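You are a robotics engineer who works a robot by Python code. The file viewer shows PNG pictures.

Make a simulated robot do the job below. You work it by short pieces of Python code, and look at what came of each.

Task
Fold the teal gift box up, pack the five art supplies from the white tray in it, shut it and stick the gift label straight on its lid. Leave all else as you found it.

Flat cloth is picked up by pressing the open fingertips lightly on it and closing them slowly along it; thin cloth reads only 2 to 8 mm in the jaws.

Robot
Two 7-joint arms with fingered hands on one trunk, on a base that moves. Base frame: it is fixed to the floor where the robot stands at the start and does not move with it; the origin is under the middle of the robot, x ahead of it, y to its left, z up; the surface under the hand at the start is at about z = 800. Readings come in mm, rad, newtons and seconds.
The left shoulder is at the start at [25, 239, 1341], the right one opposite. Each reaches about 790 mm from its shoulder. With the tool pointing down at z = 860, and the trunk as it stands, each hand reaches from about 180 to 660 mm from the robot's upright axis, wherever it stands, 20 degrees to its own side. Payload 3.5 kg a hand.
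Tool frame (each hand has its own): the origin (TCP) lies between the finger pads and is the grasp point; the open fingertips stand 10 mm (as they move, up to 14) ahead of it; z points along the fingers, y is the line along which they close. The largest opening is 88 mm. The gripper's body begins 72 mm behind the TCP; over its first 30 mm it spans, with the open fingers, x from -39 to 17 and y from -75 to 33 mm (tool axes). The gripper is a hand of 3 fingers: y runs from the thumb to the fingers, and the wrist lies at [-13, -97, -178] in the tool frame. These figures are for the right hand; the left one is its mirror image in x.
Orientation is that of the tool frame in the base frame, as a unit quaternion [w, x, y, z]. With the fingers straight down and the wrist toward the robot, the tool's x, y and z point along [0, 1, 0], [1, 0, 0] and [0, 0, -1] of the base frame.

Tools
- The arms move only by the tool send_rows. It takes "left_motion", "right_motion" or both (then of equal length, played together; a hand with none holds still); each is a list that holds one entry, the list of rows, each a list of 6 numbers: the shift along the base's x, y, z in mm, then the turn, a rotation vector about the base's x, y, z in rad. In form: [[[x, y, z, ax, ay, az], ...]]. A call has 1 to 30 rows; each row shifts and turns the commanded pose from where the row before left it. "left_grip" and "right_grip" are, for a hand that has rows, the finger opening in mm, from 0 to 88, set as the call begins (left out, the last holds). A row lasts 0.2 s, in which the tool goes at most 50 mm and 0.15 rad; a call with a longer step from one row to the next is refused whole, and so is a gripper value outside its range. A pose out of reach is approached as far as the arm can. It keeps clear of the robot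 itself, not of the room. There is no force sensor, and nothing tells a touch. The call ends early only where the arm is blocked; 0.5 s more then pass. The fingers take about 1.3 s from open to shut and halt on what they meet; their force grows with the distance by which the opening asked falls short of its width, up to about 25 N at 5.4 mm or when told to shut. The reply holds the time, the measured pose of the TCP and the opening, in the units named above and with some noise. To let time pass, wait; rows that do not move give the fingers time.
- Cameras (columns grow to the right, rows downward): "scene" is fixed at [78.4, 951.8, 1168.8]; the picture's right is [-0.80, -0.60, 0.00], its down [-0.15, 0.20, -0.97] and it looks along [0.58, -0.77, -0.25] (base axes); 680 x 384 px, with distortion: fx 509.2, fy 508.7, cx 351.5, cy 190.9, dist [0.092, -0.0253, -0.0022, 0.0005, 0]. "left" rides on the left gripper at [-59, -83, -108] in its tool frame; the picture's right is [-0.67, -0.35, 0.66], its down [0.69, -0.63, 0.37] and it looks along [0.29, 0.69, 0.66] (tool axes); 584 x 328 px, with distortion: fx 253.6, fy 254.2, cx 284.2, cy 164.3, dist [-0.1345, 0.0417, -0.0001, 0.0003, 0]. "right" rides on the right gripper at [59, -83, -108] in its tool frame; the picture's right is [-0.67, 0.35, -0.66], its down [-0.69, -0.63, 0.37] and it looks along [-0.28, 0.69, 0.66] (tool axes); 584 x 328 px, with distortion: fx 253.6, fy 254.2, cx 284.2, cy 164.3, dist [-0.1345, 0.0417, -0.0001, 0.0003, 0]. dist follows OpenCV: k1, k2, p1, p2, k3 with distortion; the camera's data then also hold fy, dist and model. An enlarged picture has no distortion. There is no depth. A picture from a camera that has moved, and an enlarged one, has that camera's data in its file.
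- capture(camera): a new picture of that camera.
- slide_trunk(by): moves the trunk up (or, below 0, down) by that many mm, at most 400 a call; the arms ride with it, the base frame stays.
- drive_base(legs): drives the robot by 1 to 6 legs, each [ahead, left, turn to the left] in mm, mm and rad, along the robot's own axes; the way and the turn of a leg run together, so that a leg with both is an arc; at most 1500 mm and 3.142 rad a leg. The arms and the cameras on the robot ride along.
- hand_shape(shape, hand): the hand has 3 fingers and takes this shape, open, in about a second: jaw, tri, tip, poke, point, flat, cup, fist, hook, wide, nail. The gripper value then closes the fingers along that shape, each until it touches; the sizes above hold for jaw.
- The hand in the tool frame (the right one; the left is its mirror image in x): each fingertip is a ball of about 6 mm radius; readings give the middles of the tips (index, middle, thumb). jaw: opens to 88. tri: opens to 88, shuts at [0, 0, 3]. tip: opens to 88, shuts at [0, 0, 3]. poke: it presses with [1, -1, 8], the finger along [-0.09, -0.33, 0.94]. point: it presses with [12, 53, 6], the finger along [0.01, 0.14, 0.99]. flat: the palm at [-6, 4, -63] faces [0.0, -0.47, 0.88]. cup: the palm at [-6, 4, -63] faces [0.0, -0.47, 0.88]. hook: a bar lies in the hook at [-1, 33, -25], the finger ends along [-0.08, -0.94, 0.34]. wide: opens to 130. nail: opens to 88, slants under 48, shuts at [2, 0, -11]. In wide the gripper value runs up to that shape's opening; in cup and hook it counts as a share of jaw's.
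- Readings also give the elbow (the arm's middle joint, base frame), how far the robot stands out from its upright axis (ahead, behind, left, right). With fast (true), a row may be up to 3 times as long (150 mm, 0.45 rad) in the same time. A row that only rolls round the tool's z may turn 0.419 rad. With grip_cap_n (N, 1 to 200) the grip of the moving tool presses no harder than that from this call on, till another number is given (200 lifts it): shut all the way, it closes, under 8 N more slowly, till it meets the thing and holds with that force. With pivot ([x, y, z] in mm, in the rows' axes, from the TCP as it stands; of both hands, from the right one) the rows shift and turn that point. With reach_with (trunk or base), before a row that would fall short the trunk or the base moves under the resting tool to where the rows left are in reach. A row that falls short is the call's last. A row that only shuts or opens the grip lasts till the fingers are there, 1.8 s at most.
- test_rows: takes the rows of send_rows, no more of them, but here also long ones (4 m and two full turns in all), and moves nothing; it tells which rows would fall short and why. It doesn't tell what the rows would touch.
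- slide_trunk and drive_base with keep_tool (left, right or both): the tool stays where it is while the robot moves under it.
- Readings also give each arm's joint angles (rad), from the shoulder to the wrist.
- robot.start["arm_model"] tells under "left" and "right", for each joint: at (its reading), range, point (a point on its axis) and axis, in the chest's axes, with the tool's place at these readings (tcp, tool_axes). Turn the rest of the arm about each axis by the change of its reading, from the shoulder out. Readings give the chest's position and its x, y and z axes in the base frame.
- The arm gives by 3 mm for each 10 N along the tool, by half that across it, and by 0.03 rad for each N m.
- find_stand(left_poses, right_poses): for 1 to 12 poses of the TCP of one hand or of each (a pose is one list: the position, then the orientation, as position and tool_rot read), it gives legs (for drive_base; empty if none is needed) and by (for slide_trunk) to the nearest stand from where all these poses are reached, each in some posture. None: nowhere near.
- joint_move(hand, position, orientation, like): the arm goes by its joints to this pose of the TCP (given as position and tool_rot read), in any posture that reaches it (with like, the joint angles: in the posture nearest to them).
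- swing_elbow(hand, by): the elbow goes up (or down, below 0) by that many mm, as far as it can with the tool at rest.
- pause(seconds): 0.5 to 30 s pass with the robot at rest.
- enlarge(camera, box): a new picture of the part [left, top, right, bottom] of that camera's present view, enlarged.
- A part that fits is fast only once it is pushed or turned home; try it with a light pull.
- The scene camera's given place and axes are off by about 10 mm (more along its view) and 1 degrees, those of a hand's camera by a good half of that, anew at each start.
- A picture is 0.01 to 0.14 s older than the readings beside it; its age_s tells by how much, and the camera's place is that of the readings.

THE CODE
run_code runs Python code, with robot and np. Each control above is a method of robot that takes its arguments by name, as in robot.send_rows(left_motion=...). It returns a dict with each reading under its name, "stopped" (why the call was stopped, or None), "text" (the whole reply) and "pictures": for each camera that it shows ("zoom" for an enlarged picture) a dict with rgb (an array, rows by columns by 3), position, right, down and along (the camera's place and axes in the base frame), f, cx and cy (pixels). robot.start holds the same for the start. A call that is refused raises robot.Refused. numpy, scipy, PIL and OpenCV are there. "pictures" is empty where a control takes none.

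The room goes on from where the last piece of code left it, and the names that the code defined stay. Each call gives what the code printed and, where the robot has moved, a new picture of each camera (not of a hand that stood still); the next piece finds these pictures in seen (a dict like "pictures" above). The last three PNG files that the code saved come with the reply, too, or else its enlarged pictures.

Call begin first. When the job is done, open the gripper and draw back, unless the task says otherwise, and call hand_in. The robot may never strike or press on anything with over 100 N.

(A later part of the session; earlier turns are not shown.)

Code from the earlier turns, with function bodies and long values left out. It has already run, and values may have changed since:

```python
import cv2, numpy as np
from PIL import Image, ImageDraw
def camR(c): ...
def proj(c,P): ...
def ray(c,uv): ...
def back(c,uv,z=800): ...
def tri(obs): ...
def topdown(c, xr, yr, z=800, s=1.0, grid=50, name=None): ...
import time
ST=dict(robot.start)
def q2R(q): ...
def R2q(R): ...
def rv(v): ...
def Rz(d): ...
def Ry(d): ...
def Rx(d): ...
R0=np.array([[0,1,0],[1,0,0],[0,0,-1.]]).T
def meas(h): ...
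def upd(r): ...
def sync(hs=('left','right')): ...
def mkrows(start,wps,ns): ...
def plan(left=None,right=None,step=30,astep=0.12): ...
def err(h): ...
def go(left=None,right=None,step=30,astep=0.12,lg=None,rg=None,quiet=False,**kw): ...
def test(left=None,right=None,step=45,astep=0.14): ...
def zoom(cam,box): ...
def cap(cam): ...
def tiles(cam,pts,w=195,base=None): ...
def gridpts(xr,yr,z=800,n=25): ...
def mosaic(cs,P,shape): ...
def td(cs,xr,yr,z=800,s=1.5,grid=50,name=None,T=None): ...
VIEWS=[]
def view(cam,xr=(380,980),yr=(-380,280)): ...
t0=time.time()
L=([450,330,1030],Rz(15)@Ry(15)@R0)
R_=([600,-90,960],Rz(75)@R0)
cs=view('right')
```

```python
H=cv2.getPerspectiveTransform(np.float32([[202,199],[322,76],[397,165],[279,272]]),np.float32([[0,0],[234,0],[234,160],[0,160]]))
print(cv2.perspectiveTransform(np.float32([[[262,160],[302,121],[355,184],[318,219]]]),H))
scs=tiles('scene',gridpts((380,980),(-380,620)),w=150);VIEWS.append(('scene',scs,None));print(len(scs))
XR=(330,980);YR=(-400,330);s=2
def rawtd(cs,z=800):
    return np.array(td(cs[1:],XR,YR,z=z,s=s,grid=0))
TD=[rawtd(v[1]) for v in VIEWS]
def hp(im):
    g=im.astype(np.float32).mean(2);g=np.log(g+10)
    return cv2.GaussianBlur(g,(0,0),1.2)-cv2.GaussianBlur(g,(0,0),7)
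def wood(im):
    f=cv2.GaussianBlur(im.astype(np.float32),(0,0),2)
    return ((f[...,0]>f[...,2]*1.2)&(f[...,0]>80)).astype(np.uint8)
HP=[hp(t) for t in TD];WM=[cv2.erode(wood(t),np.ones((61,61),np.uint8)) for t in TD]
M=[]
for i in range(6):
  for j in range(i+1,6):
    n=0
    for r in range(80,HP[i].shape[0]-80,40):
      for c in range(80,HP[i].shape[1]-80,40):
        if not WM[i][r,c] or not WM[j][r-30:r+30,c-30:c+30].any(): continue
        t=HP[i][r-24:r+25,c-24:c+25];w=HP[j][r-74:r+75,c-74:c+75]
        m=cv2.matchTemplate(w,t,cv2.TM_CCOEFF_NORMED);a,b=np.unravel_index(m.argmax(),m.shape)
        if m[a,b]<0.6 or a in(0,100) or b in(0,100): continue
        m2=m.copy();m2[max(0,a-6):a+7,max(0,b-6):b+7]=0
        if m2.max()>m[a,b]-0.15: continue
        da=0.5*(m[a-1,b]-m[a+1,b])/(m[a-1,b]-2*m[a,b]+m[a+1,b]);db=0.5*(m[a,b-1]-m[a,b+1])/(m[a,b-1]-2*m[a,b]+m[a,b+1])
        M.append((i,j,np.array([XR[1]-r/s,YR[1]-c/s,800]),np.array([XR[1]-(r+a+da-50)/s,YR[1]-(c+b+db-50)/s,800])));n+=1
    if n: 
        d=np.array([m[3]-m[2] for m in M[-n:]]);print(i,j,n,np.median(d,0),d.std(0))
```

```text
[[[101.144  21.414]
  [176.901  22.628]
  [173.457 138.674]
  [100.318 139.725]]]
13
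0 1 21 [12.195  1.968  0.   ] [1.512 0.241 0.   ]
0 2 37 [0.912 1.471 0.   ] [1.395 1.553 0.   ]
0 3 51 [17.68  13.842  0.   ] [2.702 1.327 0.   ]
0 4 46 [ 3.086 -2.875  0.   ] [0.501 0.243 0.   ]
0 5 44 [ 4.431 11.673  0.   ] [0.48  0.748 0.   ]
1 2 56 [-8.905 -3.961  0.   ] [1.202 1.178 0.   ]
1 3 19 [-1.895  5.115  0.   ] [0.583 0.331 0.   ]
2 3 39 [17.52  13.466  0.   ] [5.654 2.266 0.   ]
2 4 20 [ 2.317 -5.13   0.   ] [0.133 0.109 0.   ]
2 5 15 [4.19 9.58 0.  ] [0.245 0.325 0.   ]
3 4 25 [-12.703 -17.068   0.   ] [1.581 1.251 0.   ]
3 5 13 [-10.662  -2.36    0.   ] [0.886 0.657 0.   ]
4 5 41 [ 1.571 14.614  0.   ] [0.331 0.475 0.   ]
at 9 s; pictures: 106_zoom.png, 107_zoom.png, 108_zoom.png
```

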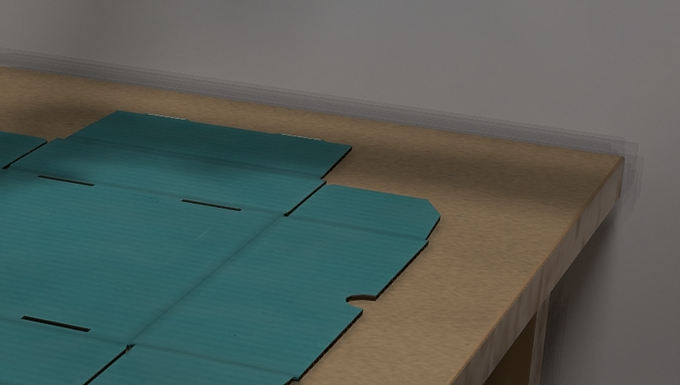

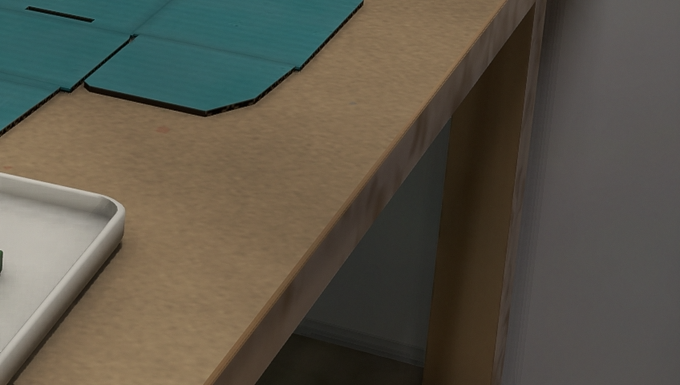

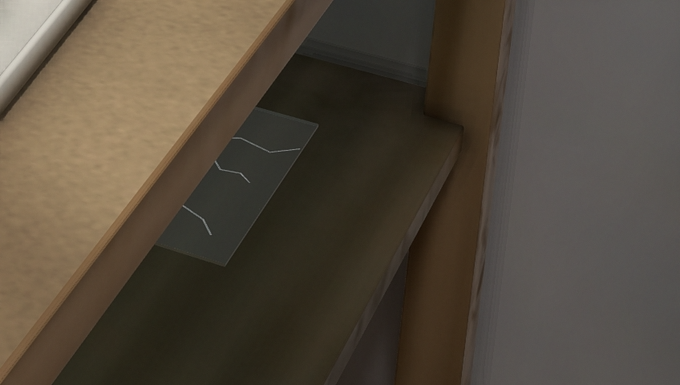

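```python
from scipy.optimize import least_squares
def corr(c,x):
    # x: dpos(3, camera axes), drot(3, camera axes)
    R=camR(c);d=dict(c);d['position']=c['position']+R.T@x[:3]
    R2=rv(x[3:6]).T@R;d['right'],d['down'],d['along']=R2;return d
def hit(i,P,x,z):
    c=VIEWS[i][1][0];R=camR(c);v=(P-c['position'])@R.T
    d=corr(c,x);v=v@camR(d);t=(z-d['position'][2])/v[:,2]
    return d['position']+v*t[:,None]
G={}
for m in M: G.setdefault((m[0],m[1]),[]).append(m)
G={k:(np.array([m[2] for m in v]),np.array([m[3] for m in v])) for k,v in G.items()}
def res(x):
    X={'left':x[:6],'right':x[6:12]};o=[]
    for (i,j),(A,B) in G.items():
        o.append((hit(i,A,X[VIEWS[i][0]],x[12])-hit(j,B,X[VIEWS[j][0]],x[12]))[:,:2].ravel())
    o.append(np.r_[x[:3]/6,x[3:6]/0.01,x[6:9]/6,x[9:12]/0.01]*1.0)
    return np.concatenate(o)
sol=least_squares(res,np.r_[np.zeros(12),800],loss='soft_l1',x_scale=np.r_[1,1,1,.002,.002,.002,1,1,1,.002,.002,.002,1])
print(sol.x[:3],np.degrees(sol.x[3:6]),sol.x[6:9],np.degrees(sol.x[9:12]),sol.x[12],np.std(sol.fun))
print(np.sqrt(np.diag(np.linalg.inv(sol.jac.T@sol.jac))))
x=sol.x;X={'left':x[:6],'right':x[6:12]}
for (i,j),(A,B) in G.items():
    d=(hit(i,A,X[VIEWS[i][0]],x[12])-hit(j,B,X[VIEWS[j][0]],x[12]))[:,:2];print(i,j,d.mean(0),d.std(0))
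```

```text
[1.942 0.661 7.886] [0.154 0.203 0.263] [-4.633  0.56  -2.882] [-0.866 -0.204 -0.481] 797.649161398317 0.922058301345241
[1.11  0.42  0.917 0.001 0.001 0.001 0.934 0.684 1.267 0.001 0.001 0.001 1.318]
0 1 [1.21  0.649] [0.667 0.077]
0 2 [ 0.232 -0.292] [0.903 0.742]
0 3 [-1.259 -1.025] [0.838 0.563]
0 4 [ 0.262 -0.541] [0.289 0.273]
0 5 [ 0.724 -0.246] [0.169 0.48 ]
1 2 [-0.733 -0.025] [0.659 0.27 ]
1 3 [-2.489 -0.424] [1.37 0.56]
2 3 [-0.744  0.313] [1.273 0.492]
2 4 [0.097 0.532] [0.367 0.152]
2 5 [0.082 0.841] [0.67  0.477]
3 4 [ 0.447 -0.227] [0.125 0.219]
3 5 [ 0.957 -0.322] [0.127 0.126]
4 5 [0.456 0.314] [0.278 0.406]
at 9 s; pictures: none, as the robot has not moved
```

```python
CAL={'left':sol.x[:6].copy(),'right':sol.x[6:12].copy(),'scene':np.zeros(6)}
def fix(c,cam):
    if c.get('fixed'): return c
    d=corr(c,CAL[cam]);d['fixed']=True;d['cam']=cam;d['raw']=c;return d
def zoom(cam,box):
    return fix(robot.enlarge(camera=cam,box=[int(b) for b in box])['pictures']['zoom'],cam)
def cap(cam): 
    return fix(robot.capture(camera=cam)['pictures'][cam],cam)
def tips(h):
    p,R=meas(h);return p+np.array(ST[h+'_fingertips'])@R.T
def overlay(c,pts=(),lines=(),balls=(),name=None,k=1):
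    I=Image.fromarray(c['rgb']).convert('RGB')
    if k!=1: I=I.resize((int(I.width*k),int(I.height*k)),Image.BICUBIC)
    D=ImageDraw.Draw(I,'RGBA')
    f=lambda P:(proj(c,P)+0.5)*k-0.5
    for P in pts:
        u,v=f(P)[0]
        if np.isfinite(u): D.line([(u-4,v),(u+4,v)],fill='red');D.line([(u,v-4),(u,v+4)],fill='red')
    for P in balls:
        u,v=f(P)[0];r=6*c['f']*k/((np.array(P)-c['position'])@c['along'])
        if np.isfinite(u): D.ellipse([u-r,v-r,u+r,v+r],outline='red')
    for L in lines:
        L=np.array(L,float);Q=np.concatenate([np.linspace(L[i],L[i+1],8) for i in range(len(L)-1)])
        uv=f(Q);uv=uv[np.isfinite(uv[:,0])]
        if len(uv)>1: D.line([tuple(a) for a in uv],fill=(255,255,0,170))
    if name: I.save(name)
    return I
def sheet(ims,name,cols=2):
    ims=[Image.fromarray(i['rgb']) if isinstance(i,dict) else i for i in ims]
    w=max(i.width for i in ims);h=max(i.height for i in ims);rows=(len(ims)+cols-1)//cols
    S=Image.new('RGB',(w*cols,h*rows))
    for n,i in enumerate(ims): S.paste(i,((n%cols)*w,(n//cols)*h))
    S.save(name)
a=zoom('left',[215,110,335,190]);b=zoom('left',[270,255,390,325]);c=zoom('right',[250,110,370,190]);d=zoom('right',[195,255,315,325])
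sheet([overlay(a,balls=tips('left')),overlay(b,balls=tips('left')),overlay(c,balls=tips('right')),overlay(d,balls=tips('right'))],'tips.png')
ZT=798
for i in (2,5):
    td([fix(c,VIEWS[i][0]) for c in VIEWS[i][1][1:]],(380,980),(-380,280),z=ZT+3,name=f'td_{i}.png')
```

```text
at 9 s; pictures: tips.png, td_2.png, td_5.png
```

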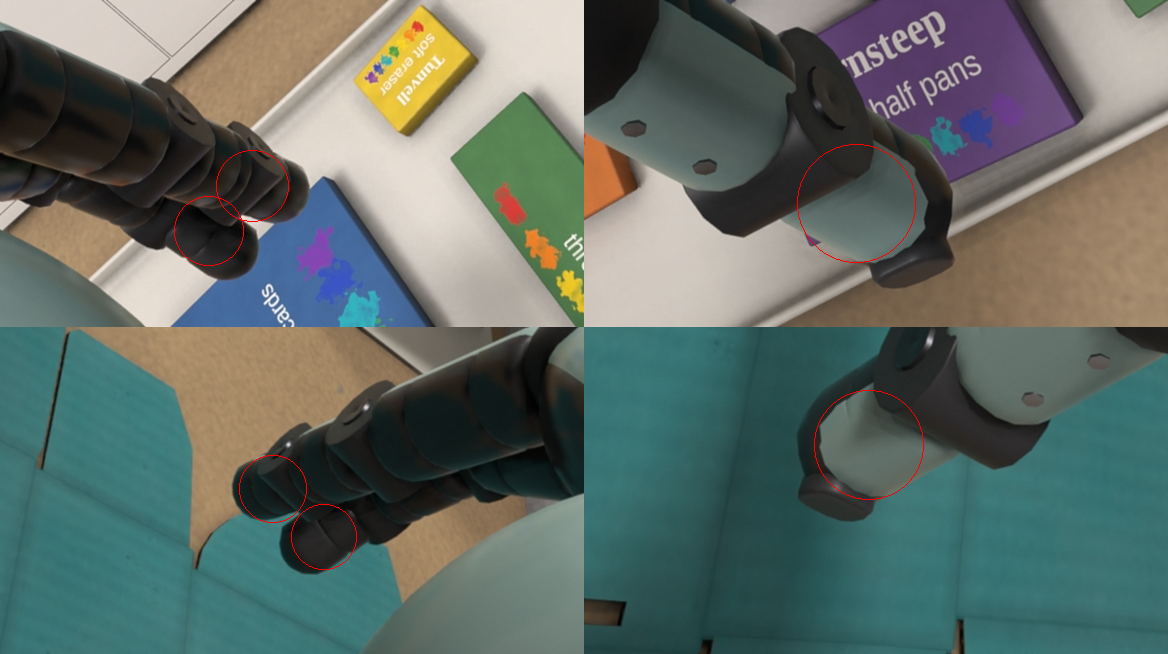

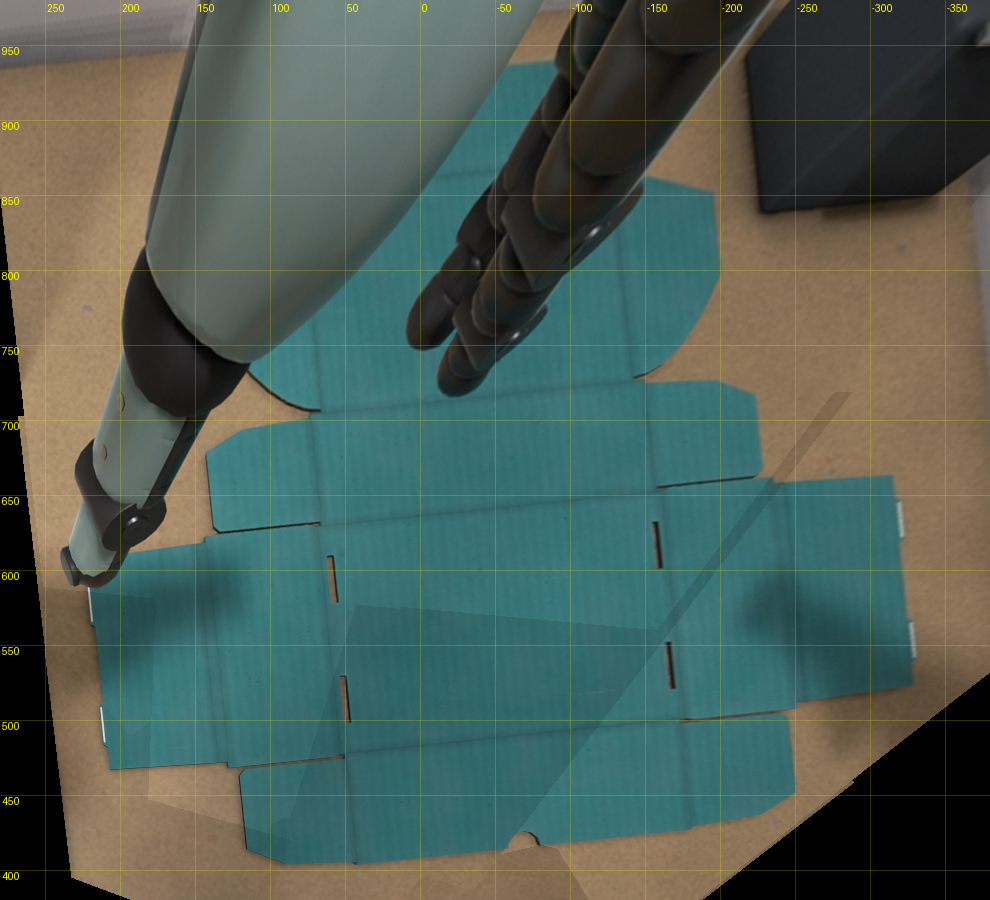

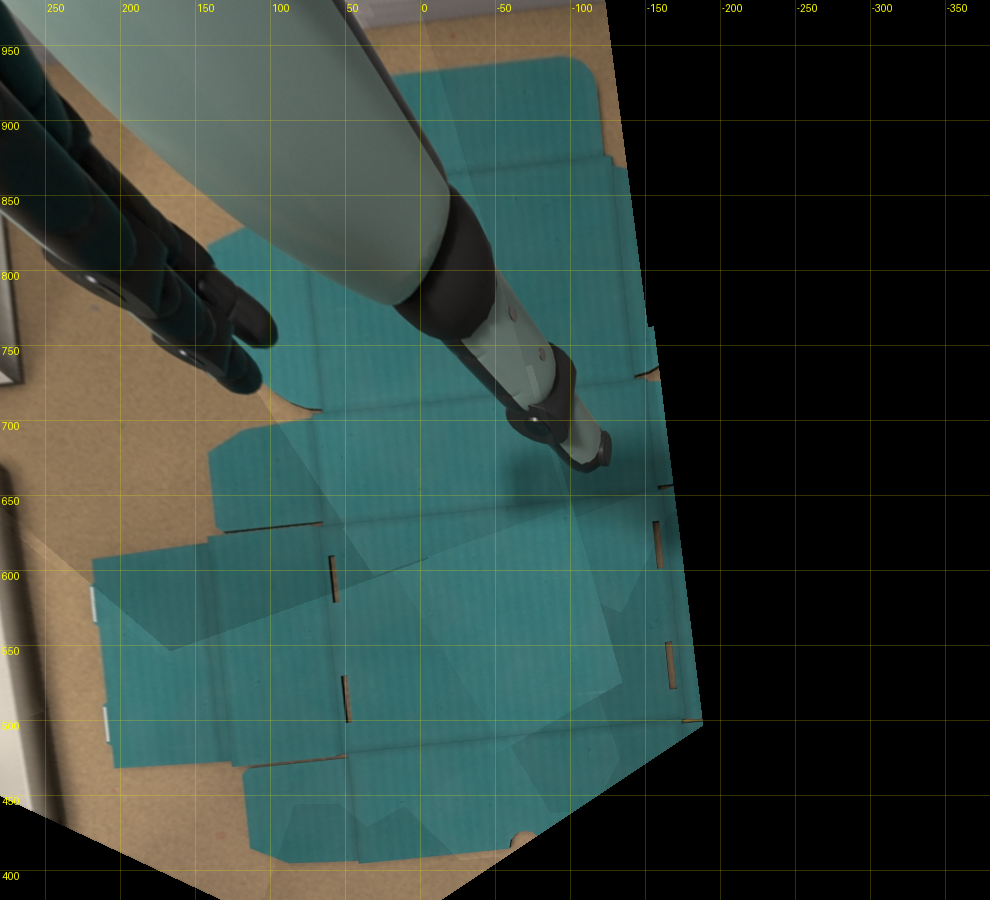

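```python
TIPOBS=[('left',a['raw'],0,(274,190)),('left',a['raw'],1,(224,245)),('right',c['raw'],0,(267,489-327)),('right',c['raw'],1,(314,541-327)),
        ('left',b['raw'],2,(888-584,205)),('right',d['raw'],2,(858-584,447-327))]
TIPP={h:(meas(h),np.array(ST[h+'_fingertips'])) for h in('left','right')}
def res(x):
    X={'left':x[:6],'right':x[6:12]};o=[];V=x[13:49].reshape(6,6);off=x[49:55].reshape(2,3)
    for (i,j),(A,B) in G.items():
        o.append((hit(i,A,X[VIEWS[i][0]]+V[i],x[12])-hit(j,B,X[VIEWS[j][0]]+V[j],x[12]))[:,:2].ravel()/0.5)
    o.append(np.r_[x[:3]/4,x[3:6]/0.008,x[6:9]/4,x[9:12]/0.008])
    o.append((V/np.r_[.4,.4,.4,.0012,.0012,.0012]).ravel())
    for h,cc,k,uv in TIPOBS:
        (p,R),T=TIPP[h];of=off[int(k==2)]*np.array([-1 if h=='left' else 1,1,1])
        o.append((proj(corr(cc,X[h]),p+R@(T[k]+of))[0]-uv)/5)
    o.append(off.ravel()/2)
    return np.concatenate(o)
xs=np.r_[1,1,1,.002,.002,.002]
sol2=least_squares(res,np.r_[sol.x,np.zeros(42)],loss='soft_l1',x_scale=np.r_[xs,xs,1,np.tile(xs,6),np.ones(6)])
x=sol2.x
print(x[:3],np.degrees(x[3:6]),x[6:9],np.degrees(x[9:12]),x[12],np.std(sol2.fun));print(x[13:49].reshape(6,6)*[1,1,1,57,57,57]);print(x[49:])
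print(np.sqrt(np.diag(np.linalg.inv(sol2.jac.T@sol2.jac)))[:13])
CAL['left']=x[:6].copy();CAL['right']=x[6:12].copy();VC=x[13:49].reshape(6,6);ZT=x[12]
def vcs(i): return [corr(c,CAL[VIEWS[i][0]]+VC[i]) for c in VIEWS[i][1][1:]]
BOX={'o':np.array([564.5,-55.,ZT]),'a':5.8}
def B(P):
    return np.array(P,float)@Rz(BOX['a']).T+BOX['o']
def Binv(P): return (np.array(P,float)-BOX['o'])@Rz(BOX['a'])
td(vcs(0),(-170,400),(-290,290),z=3,s=2,T=B,name='b0.png');td(vcs(2),(-170,200),(-290,290),z=3,s=2,T=B,name='b2.png');td(vcs(3),(-170,400),(-290,290),z=3,s=2,T=B,name='b3.png')
```

```text
[-0.916  0.109  5.863] [0.187 0.231 0.317] [-2.747  0.795 -4.727] [-0.666 -0.304 -0.176] 801.1682164502146 0.2590849954641944
[[-0.055  0.017 -0.869 -0.045 -0.034 -0.019]
 [-0.018 -0.091 -0.408  0.018  0.015 -0.032]
 [ 0.096  0.027  0.469  0.01   0.075 -0.032]
 [-0.061  0.015  0.081 -0.051 -0.109  0.01 ]
 [ 0.202  0.021  0.076  0.025 -0.001  0.066]
 [ 0.375  0.047  0.181  0.021  0.082  0.011]]
[-0.156 -0.348 -0.125  0.041 -0.735  0.073]
[1.262 0.64  1.364 0.001 0.001 0.002 1.122 0.821 1.422 0.001 0.001 0.001 1.756]
at 9 s; pictures: b0.png, b2.png, b3.png
```

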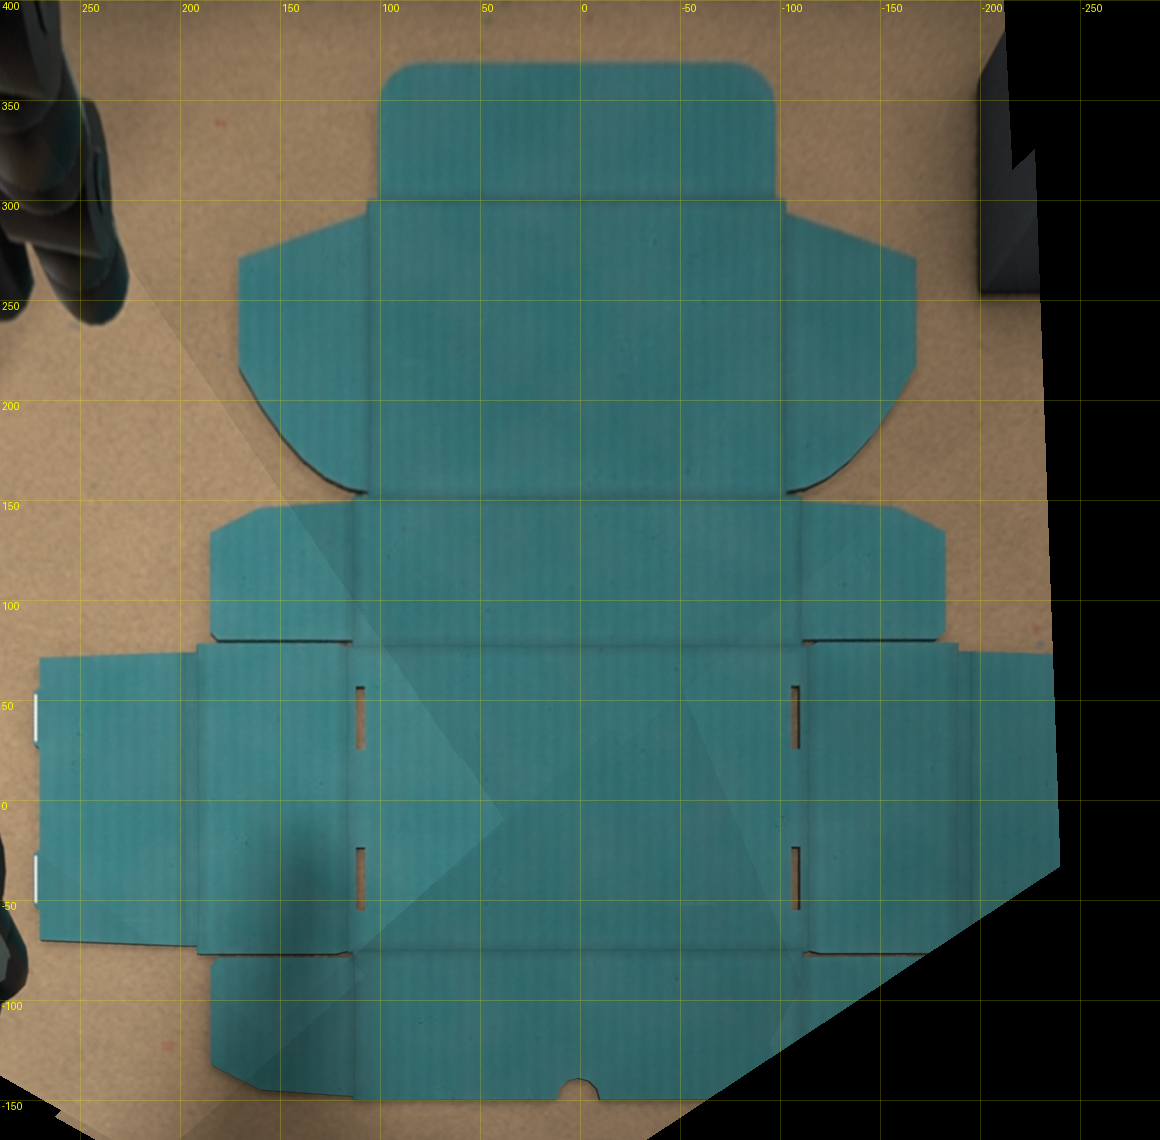

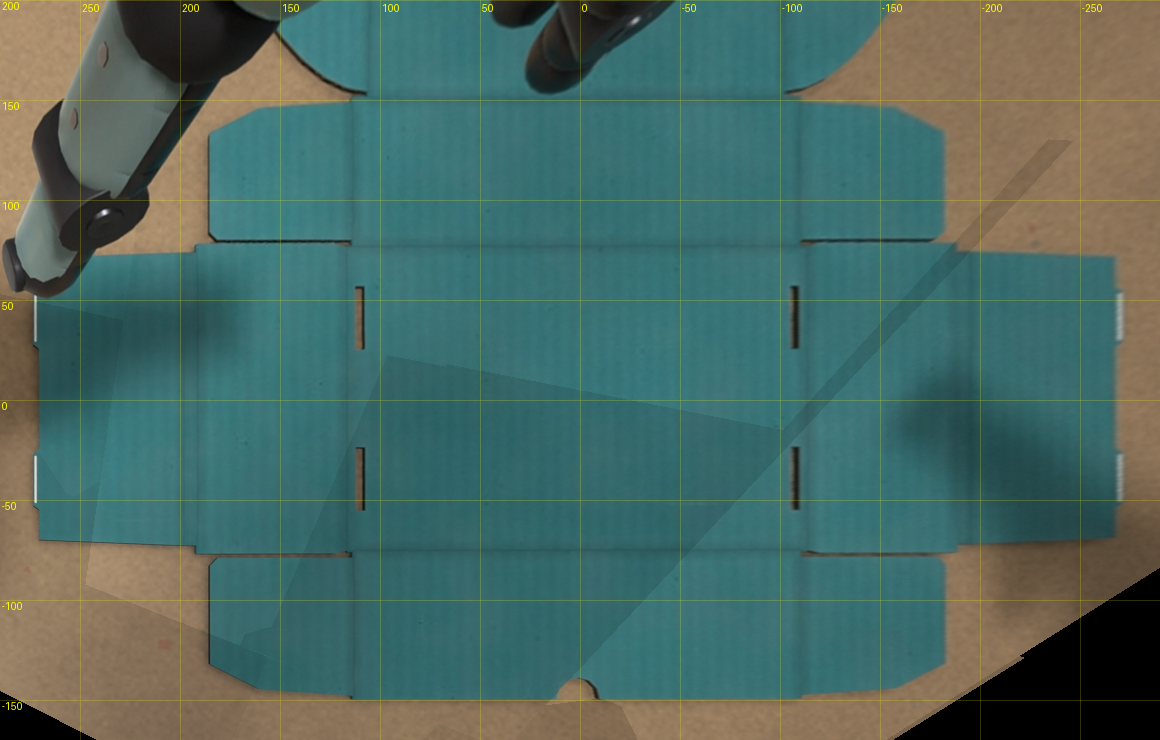

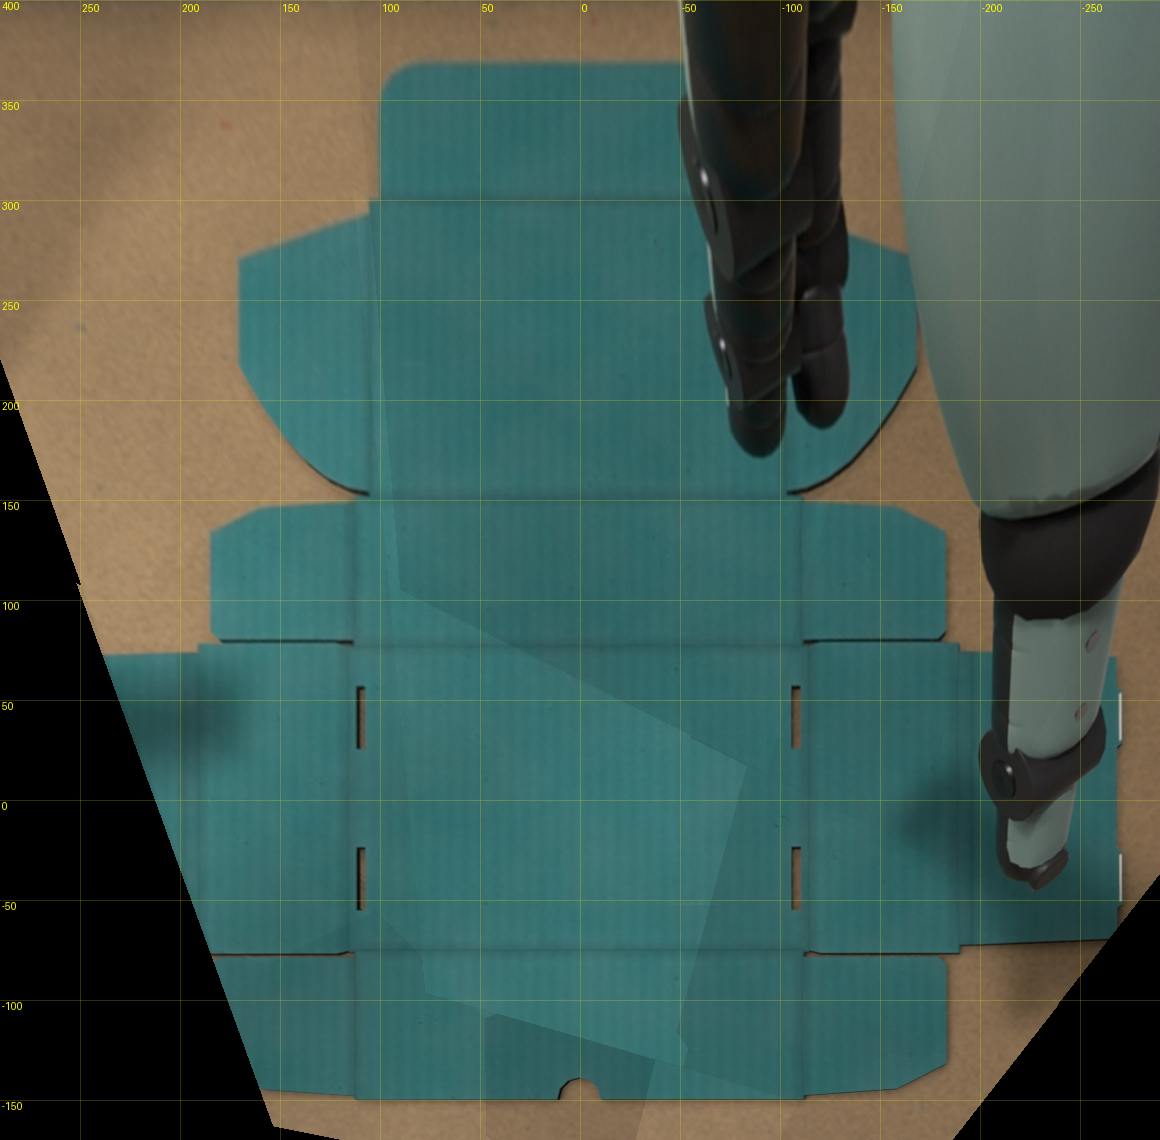

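```python
ZT=800.5
BOX['o']=np.r_[B([1,1,0])[:2],ZT]
print(BOX)
s1=zoom('scene',[285,160,545,290])['raw']
OBS=[(s1,B([70.5,269,3]),(197,264)),(s1,B([-70.5,269,3]),(377,305)),(s1,B([70.5,-269,3]),(460,107)),(s1,B([-70.5,-269,3]),(594,126)),(s1,B([270,169.5,3]),(57,181)),(s1,B([-133,183.5,3]),(509,284)),(s1,B([133,183.5,3]),(184,214))]
def calscene():
    f=lambda x:np.r_[np.concatenate([(proj(corr(c,x),P)[0]-uv)/(c['f']/1000) for c,P,uv in OBS]),x[:3]/10,x[3:]/0.02]
    s=least_squares(f,CAL['scene'],x_scale=xs);CAL['scene']=s.x;print(s.x[:3],np.degrees(s.x[3:]),s.fun.round(1))
calscene()
ims=[]
for h in('left','right'):
    c=cap('scene');uv=proj(c,meas(h)[0])[0]
    z=zoom('scene',[uv[0]-56,uv[1]-40,uv[0]+56,uv[1]+24]);ims.append(z)
ZH=ims
sheet([overlay(z,balls=np.r_[tips('left'),tips('right')]) for z in ims],'a.png')
```

```text
{'o': array([565.394, -53.904, 800.5  ]), 'a': 5.8}
[ 7.497 10.626 -7.579] [ 0.063 -0.274 -0.635] [-0.3 -0.6  0.1  0.4 -0.6 -0.6  0.2  0.2 -0.   0.   0.2  0.1  0.4  0.5  0.7  1.1 -0.8  0.1 -0.2 -0.6]
at 9 s; pictures: a.png
```

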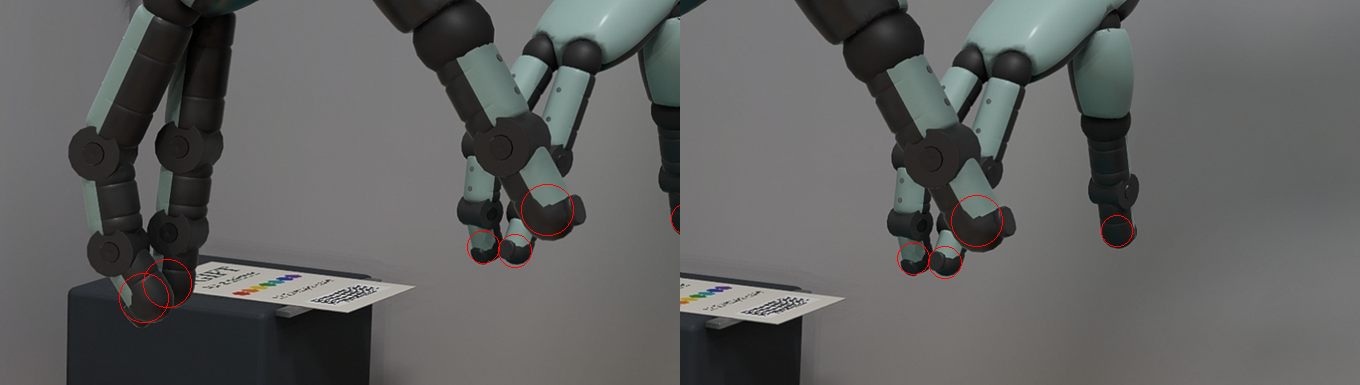

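```python
pL=np.array([480,330,1020.])
cpos=cap('scene')['position'];d=cpos-pL;d/=np.linalg.norm(d)
yv=np.cross([0,0,-1.],d);yv/=np.linalg.norm(yv);RL=np.c_[d,yv,np.cross(d,yv)]
print(RL)
go(left=(pL,RL),right=([480,-150,1000],Rz(30)@R0))
def shape(h,s):
    r=upd(robot.hand_shape(shape=s,hand=h));return r
def grip(h,g,**kw):
    return upd(robot.send_rows(**{h+'_motion':[[[0.]*6]],h+'_grip':g},**kw))
def sideview(h,label='',s=2.2):
    p,R=meas(h);c=cap('scene');uv=proj(c,p+R@[0,-10,-65])[0]
    z=zoom('scene',[max(0,uv[0]-135),max(0,uv[1]-76),min(680,uv[0]+135),uv[1]+76])
    ys=np.arange(110,-130,-1/s);zs=np.arange(-170,30,1/s);Z,Y=np.meshgrid(zs,ys,indexing='ij')
    I=Image.fromarray(mosaic([c,z],p+np.c_[0*Y.ravel(),Y.ravel(),Z.ravel()]@R.T,Y.shape));D=ImageDraw.Draw(I,'RGBA')
    for y in range(-120,111,20): D.line([((110-y)*s,0),((110-y)*s,I.height)],fill=(255,255,0,50));D.text(((110-y)*s,0),str(y),fill='yellow')
    for zz in range(-160,31,20): D.line([(0,(zz+170)*s),(I.width,(zz+170)*s)],fill=(255,255,0,50));D.text((0,(zz+170)*s),str(zz),fill='yellow')
    D.text((30,20),label,fill='red');print(label,ST[h+'_gripper_width'],ST[h+'_fingertips'])
    return I
ims=[sideview('left','jaw88')]
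grip('left',0);ims.append(sideview('left','jaw0'))
for s_ in('poke','point','flat','hook'):
    shape('left',s_);ims.append(sideview('left',s_))
sheet(ims,'a.png',3)
```

```text
[[-0.542  0.834 -0.102]
 [ 0.82   0.552  0.154]
 [ 0.184  0.    -0.983]]
left at [ 479.9  333.7 1022.2] err [-0.1  3.7  2.2] [ 0.1 -0.2 -0.3] w 87.4 elbow [171.1, 416.3, 1146.0]
right at [ 476.5 -151.9 1000.7] err [-3.5 -1.9  0.7] [ 0.2  0.  -0.8] w 87.7 elbow [151.9, -324.2, 1081.2]
jaw88 87.4 [[-3.9, 48.8, 2.0], [8.2, 50.7, 3.3], [0.5, -50.4, 1.2]]
jaw0 0.0 [[-4.2, 2.6, 2.2], [9.7, 2.4, 3.3], [-0.7, -7.1, 2.5]]
poke 0.0 [[-0.6, 12.0, 5.8], [7.6, -3.1, -35.5], [-29.5, 34.3, -26.6]]
point 0.0 [[-12.3, 54.9, -0.6], [8.1, -6.9, -44.4], [-15.8, 29.2, -23.7]]
flat 80.6 [[-8.6, 78.1, -16.7], [9.9, 81.6, -8.7], [-34.5, 46.0, -39.8]]
hook 39.9 [[-7.1, 30.7, -12.0], [9.5, 33.1, -7.6], [-41.4, 42.0, -35.9]]
at 20 s; pictures: scene, right, left, a.png
```

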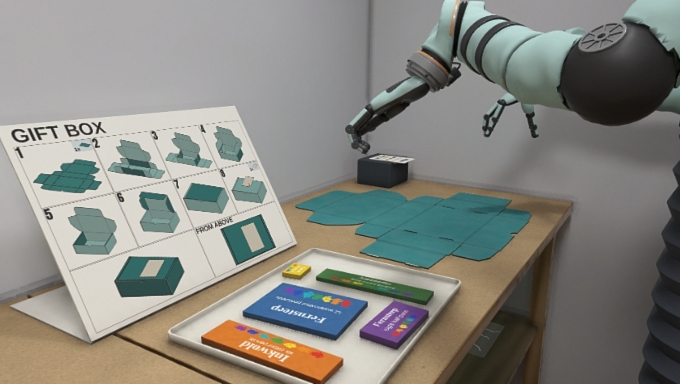

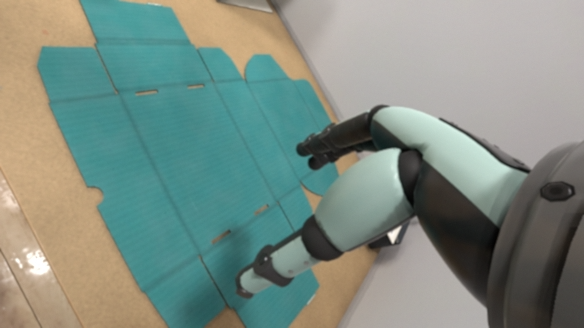

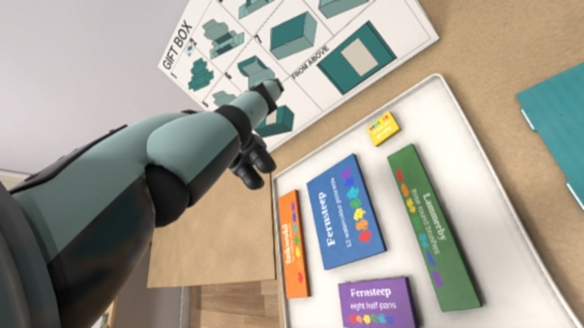

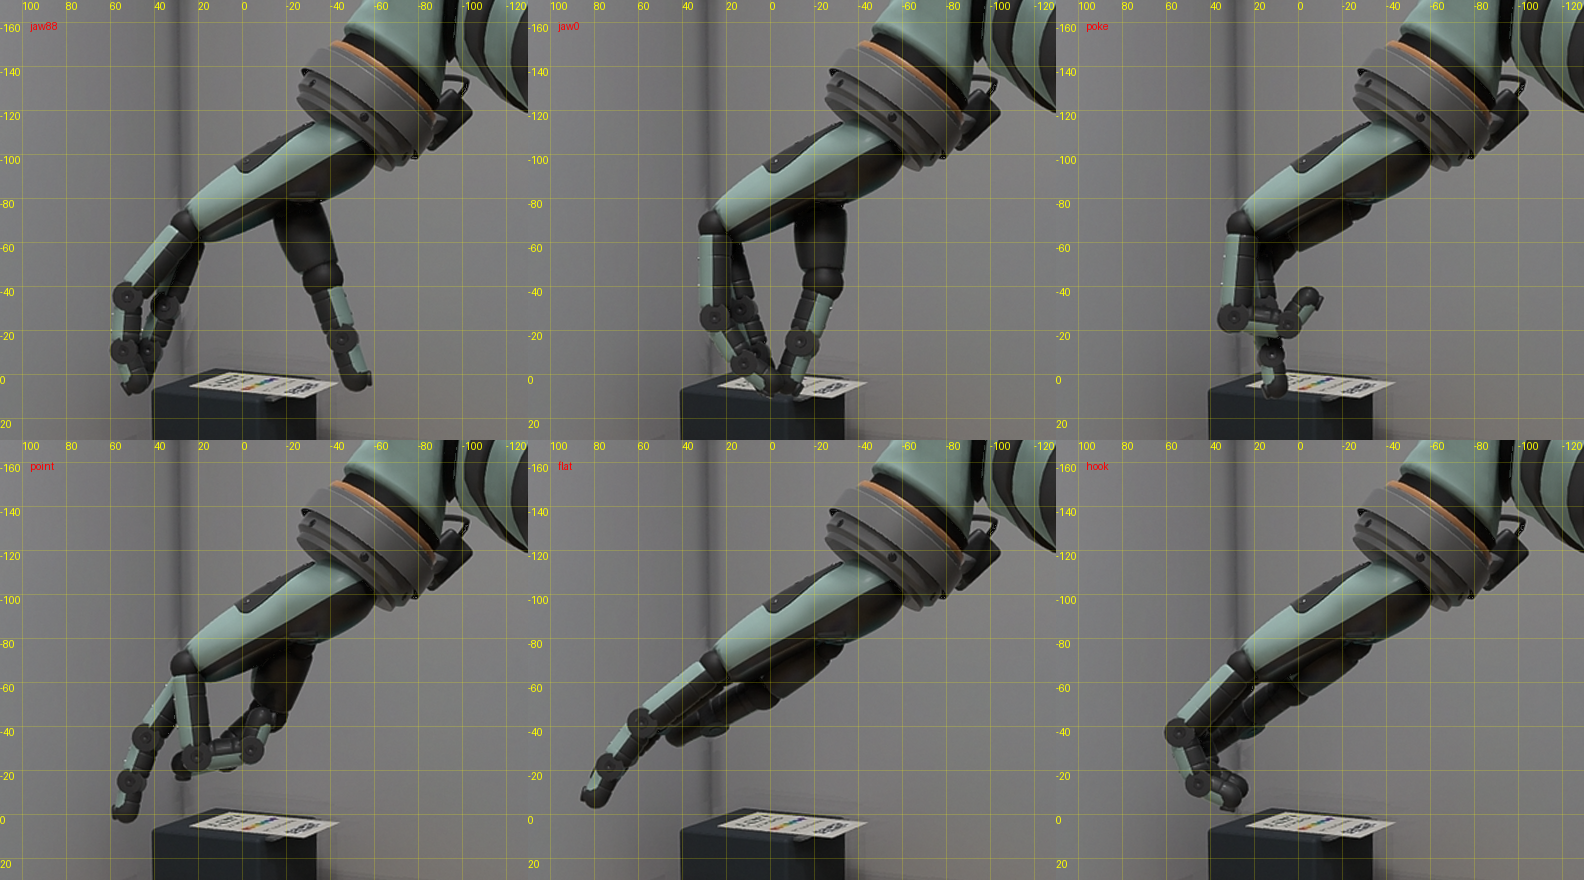

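```python
def pause(s=0.6): return upd(robot.pause(seconds=s))
ims=[]
shape('left','nail');pause();ims.append(sideview('left','nail88'))
for g in(45,20,0):
    grip('left',g);pause();ims.append(sideview('left',f'nail{g}'))
shape('left','wide');pause();ims.append(sideview('left','wide'))
shape('left','tip');grip('left',0);pause();ims.append(sideview('left','tip0'))
sheet(ims,'a.png',3)
print(err('left'),err('right'))
```

```text
nail88 86.2 [[-0.2, 47.7, 2.7], [7.5, -3.3, -40.2], [-0.4, -51.4, 1.6]]
nail45 44.7 [[0.3, 28.3, -11.4], [7.5, -3.3, -40.2], [0.4, -29.9, -11.1]]
nail20 19.4 [[-2.2, 15.7, -9.7], [8.2, -2.8, -39.1], [-1.1, -16.2, -12.7]]
nail0 0.0 [[-3.3, 2.0, -12.0], [7.8, -2.7, -45.3], [-2.2, -4.9, -11.8]]
wide 129.7 [[-4.6, 70.2, -12.1], [9.0, 70.7, -10.5], [0.1, -70.7, -13.3]]
tip0 0.2 [[-4.6, -12.0, -3.5], [7.6, -2.7, -43.6], [4.1, 7.5, -3.2]]
(array([-0. ,  3.8,  2. ]), array([ 0.127, -0.242, -0.347])) (array([-3.3, -1.8,  0.6]), array([ 0.099, -0.057, -0.67 ]))
at 34 s; pictures: scene, left, a.png
```

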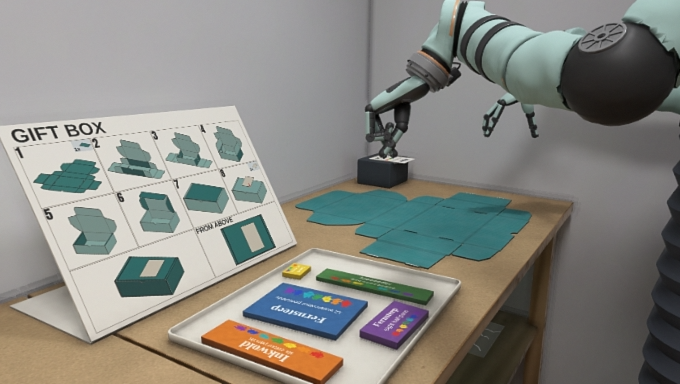

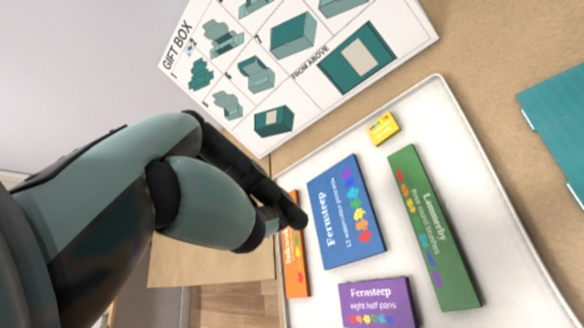

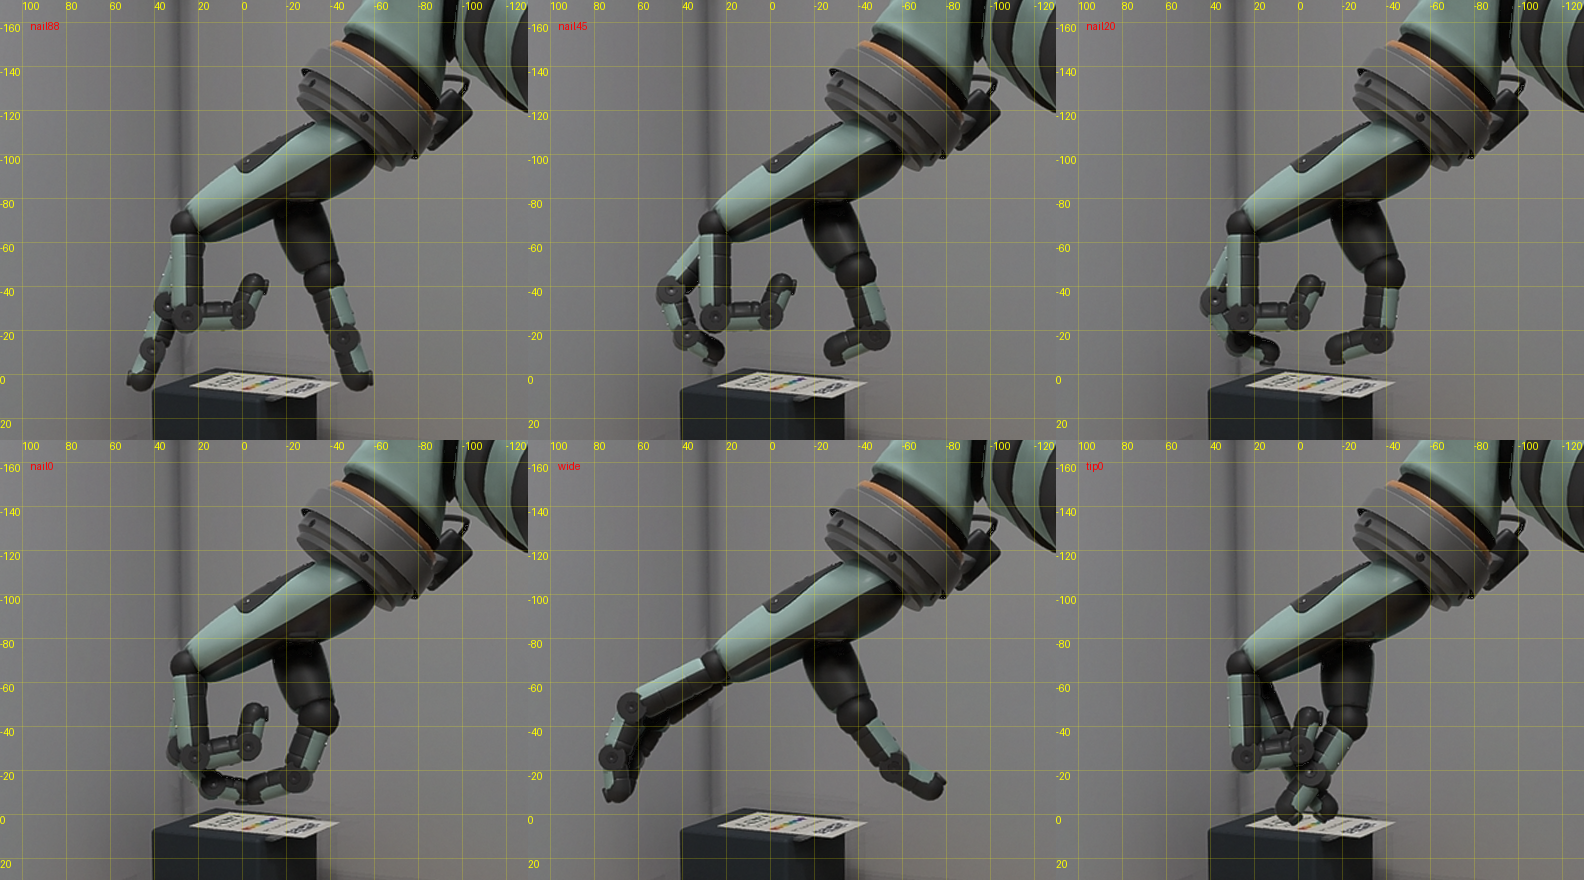

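```python
shape('left','jaw')
sync()
go(left=([400,200,1050],Rz(-30)@Ry(25)@R0),right=([430,-200,1050],Rz(-10)@Ry(20)@R0))
cl=cap('left');cr=cap('right')
td([cr],(-400,420),(-450,300),z=0,s=1.0,T=B,name='a.png')
td([cl],(0,500),(-300,300),z=150,s=1.2,name='b.png')
print(Binv([0,0,0]))
```

```text
left at [ 398.3  199.  1050.3] err [-1.7 -1.   0.3] [ 0.1  0.3 -0.1] w 82.7 elbow [203.6, 411.0, 1165.1]
right at [ 429.4 -199.9 1049.6] err [-0.6  0.1 -0.4] [-0.2 -0.1 -0.2] w 87.9 elbow [179.0, -301.4, 1085.0]
[-557.052  110.765 -800.5  ]
at 38 s; pictures: scene, right, left, a.png, b.png
```

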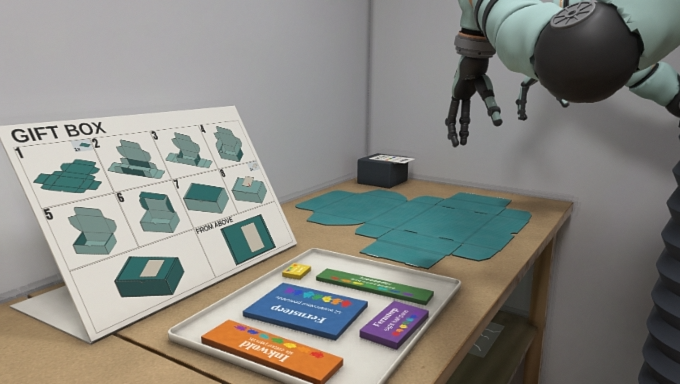

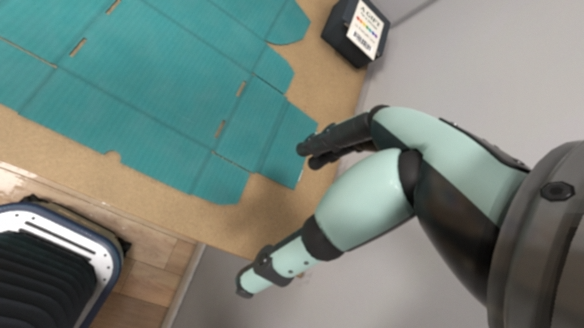

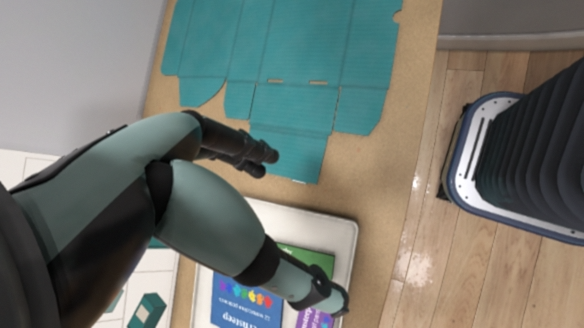

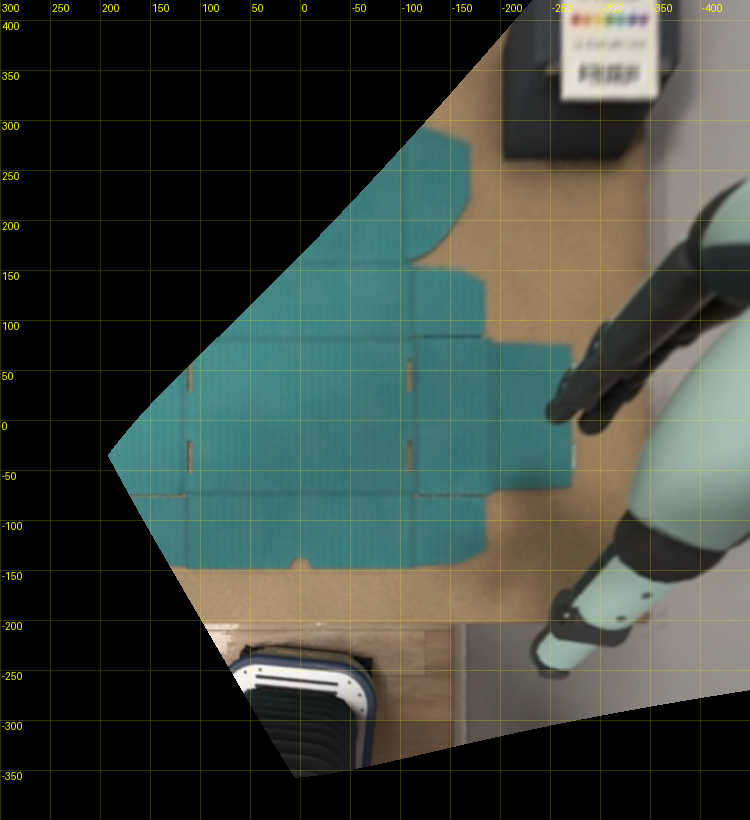

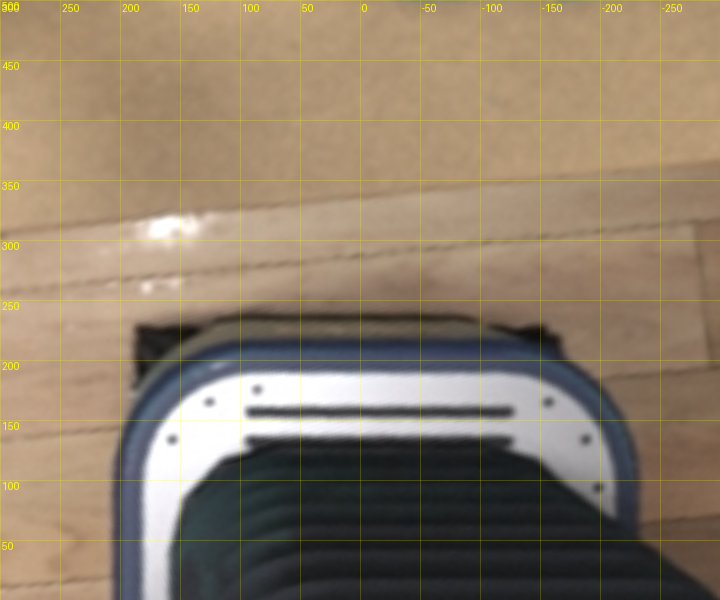

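```python
TO=BOX['o'].copy();TA=5.8;RT=Rz(TA)
def T(P): return np.array(P,float)@RT.T+TO
def Ti(P): return (np.array(P,float)-TO)@RT
r=upd(robot.drive_base(legs=[[55,4,np.radians(5.8)]]));sync()
r=upd(robot.slide_trunk(by=-120,keep_tool='both'));sync();print(r['text'])
```

```text
STOPPED: the arm was blocked; the commanded pose is now the measured one
t: 41.4
left_position: [430.4, 243.7, 1052.0]
left_tool_rot: [-0.185, 0.819, 0.53, -0.119]
left_gripper_width: 82.7
left_shape: jaw
left_fingertips: [[-5.0, 48.3, 2.5], [9.3, 49.7, 3.6], [-1.1, -49.7, 1.5]]
left_joint angles: [0.878, 0.93, -0.565, 2.058, 2.066, -2.264, 1.353]
left_elbow: [252.4, 467.6, 1147.5]
right_position: [499.2, -148.5, 1051.2]
right_tool_rot: [-0.125, 0.724, 0.669, -0.117]
right_gripper_width: 87.9
right_shape: jaw
right_fingertips: [[5.4, 48.4, 2.2], [-8.8, 50.5, 2.6], [0.5, -50.5, 0.4]]
right_joint angles: [0.796, 0.747, -0.417, 2.049, 2.108, -2.765, 2.278]
right_elbow: [341.5, -369.2, 1106.2]
trunk travel left (down, up): [-316.0, 139.0]
robot x, y, heading: [51.0, 6.9, 0.1]
stands out: [499.0, 253.0, 512.0, 479.0]
chest position: [41.1, 5.6, 1242.8]
chest axes: [[0.9935, 0.1003, -0.0539], [-0.1005, 0.9949, -0.0002], [0.0536, 0.0056, 0.9985]]
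stopped: the arm was blocked; the commanded pose is now the measured one
at 41 s; pictures: scene, right, left
```

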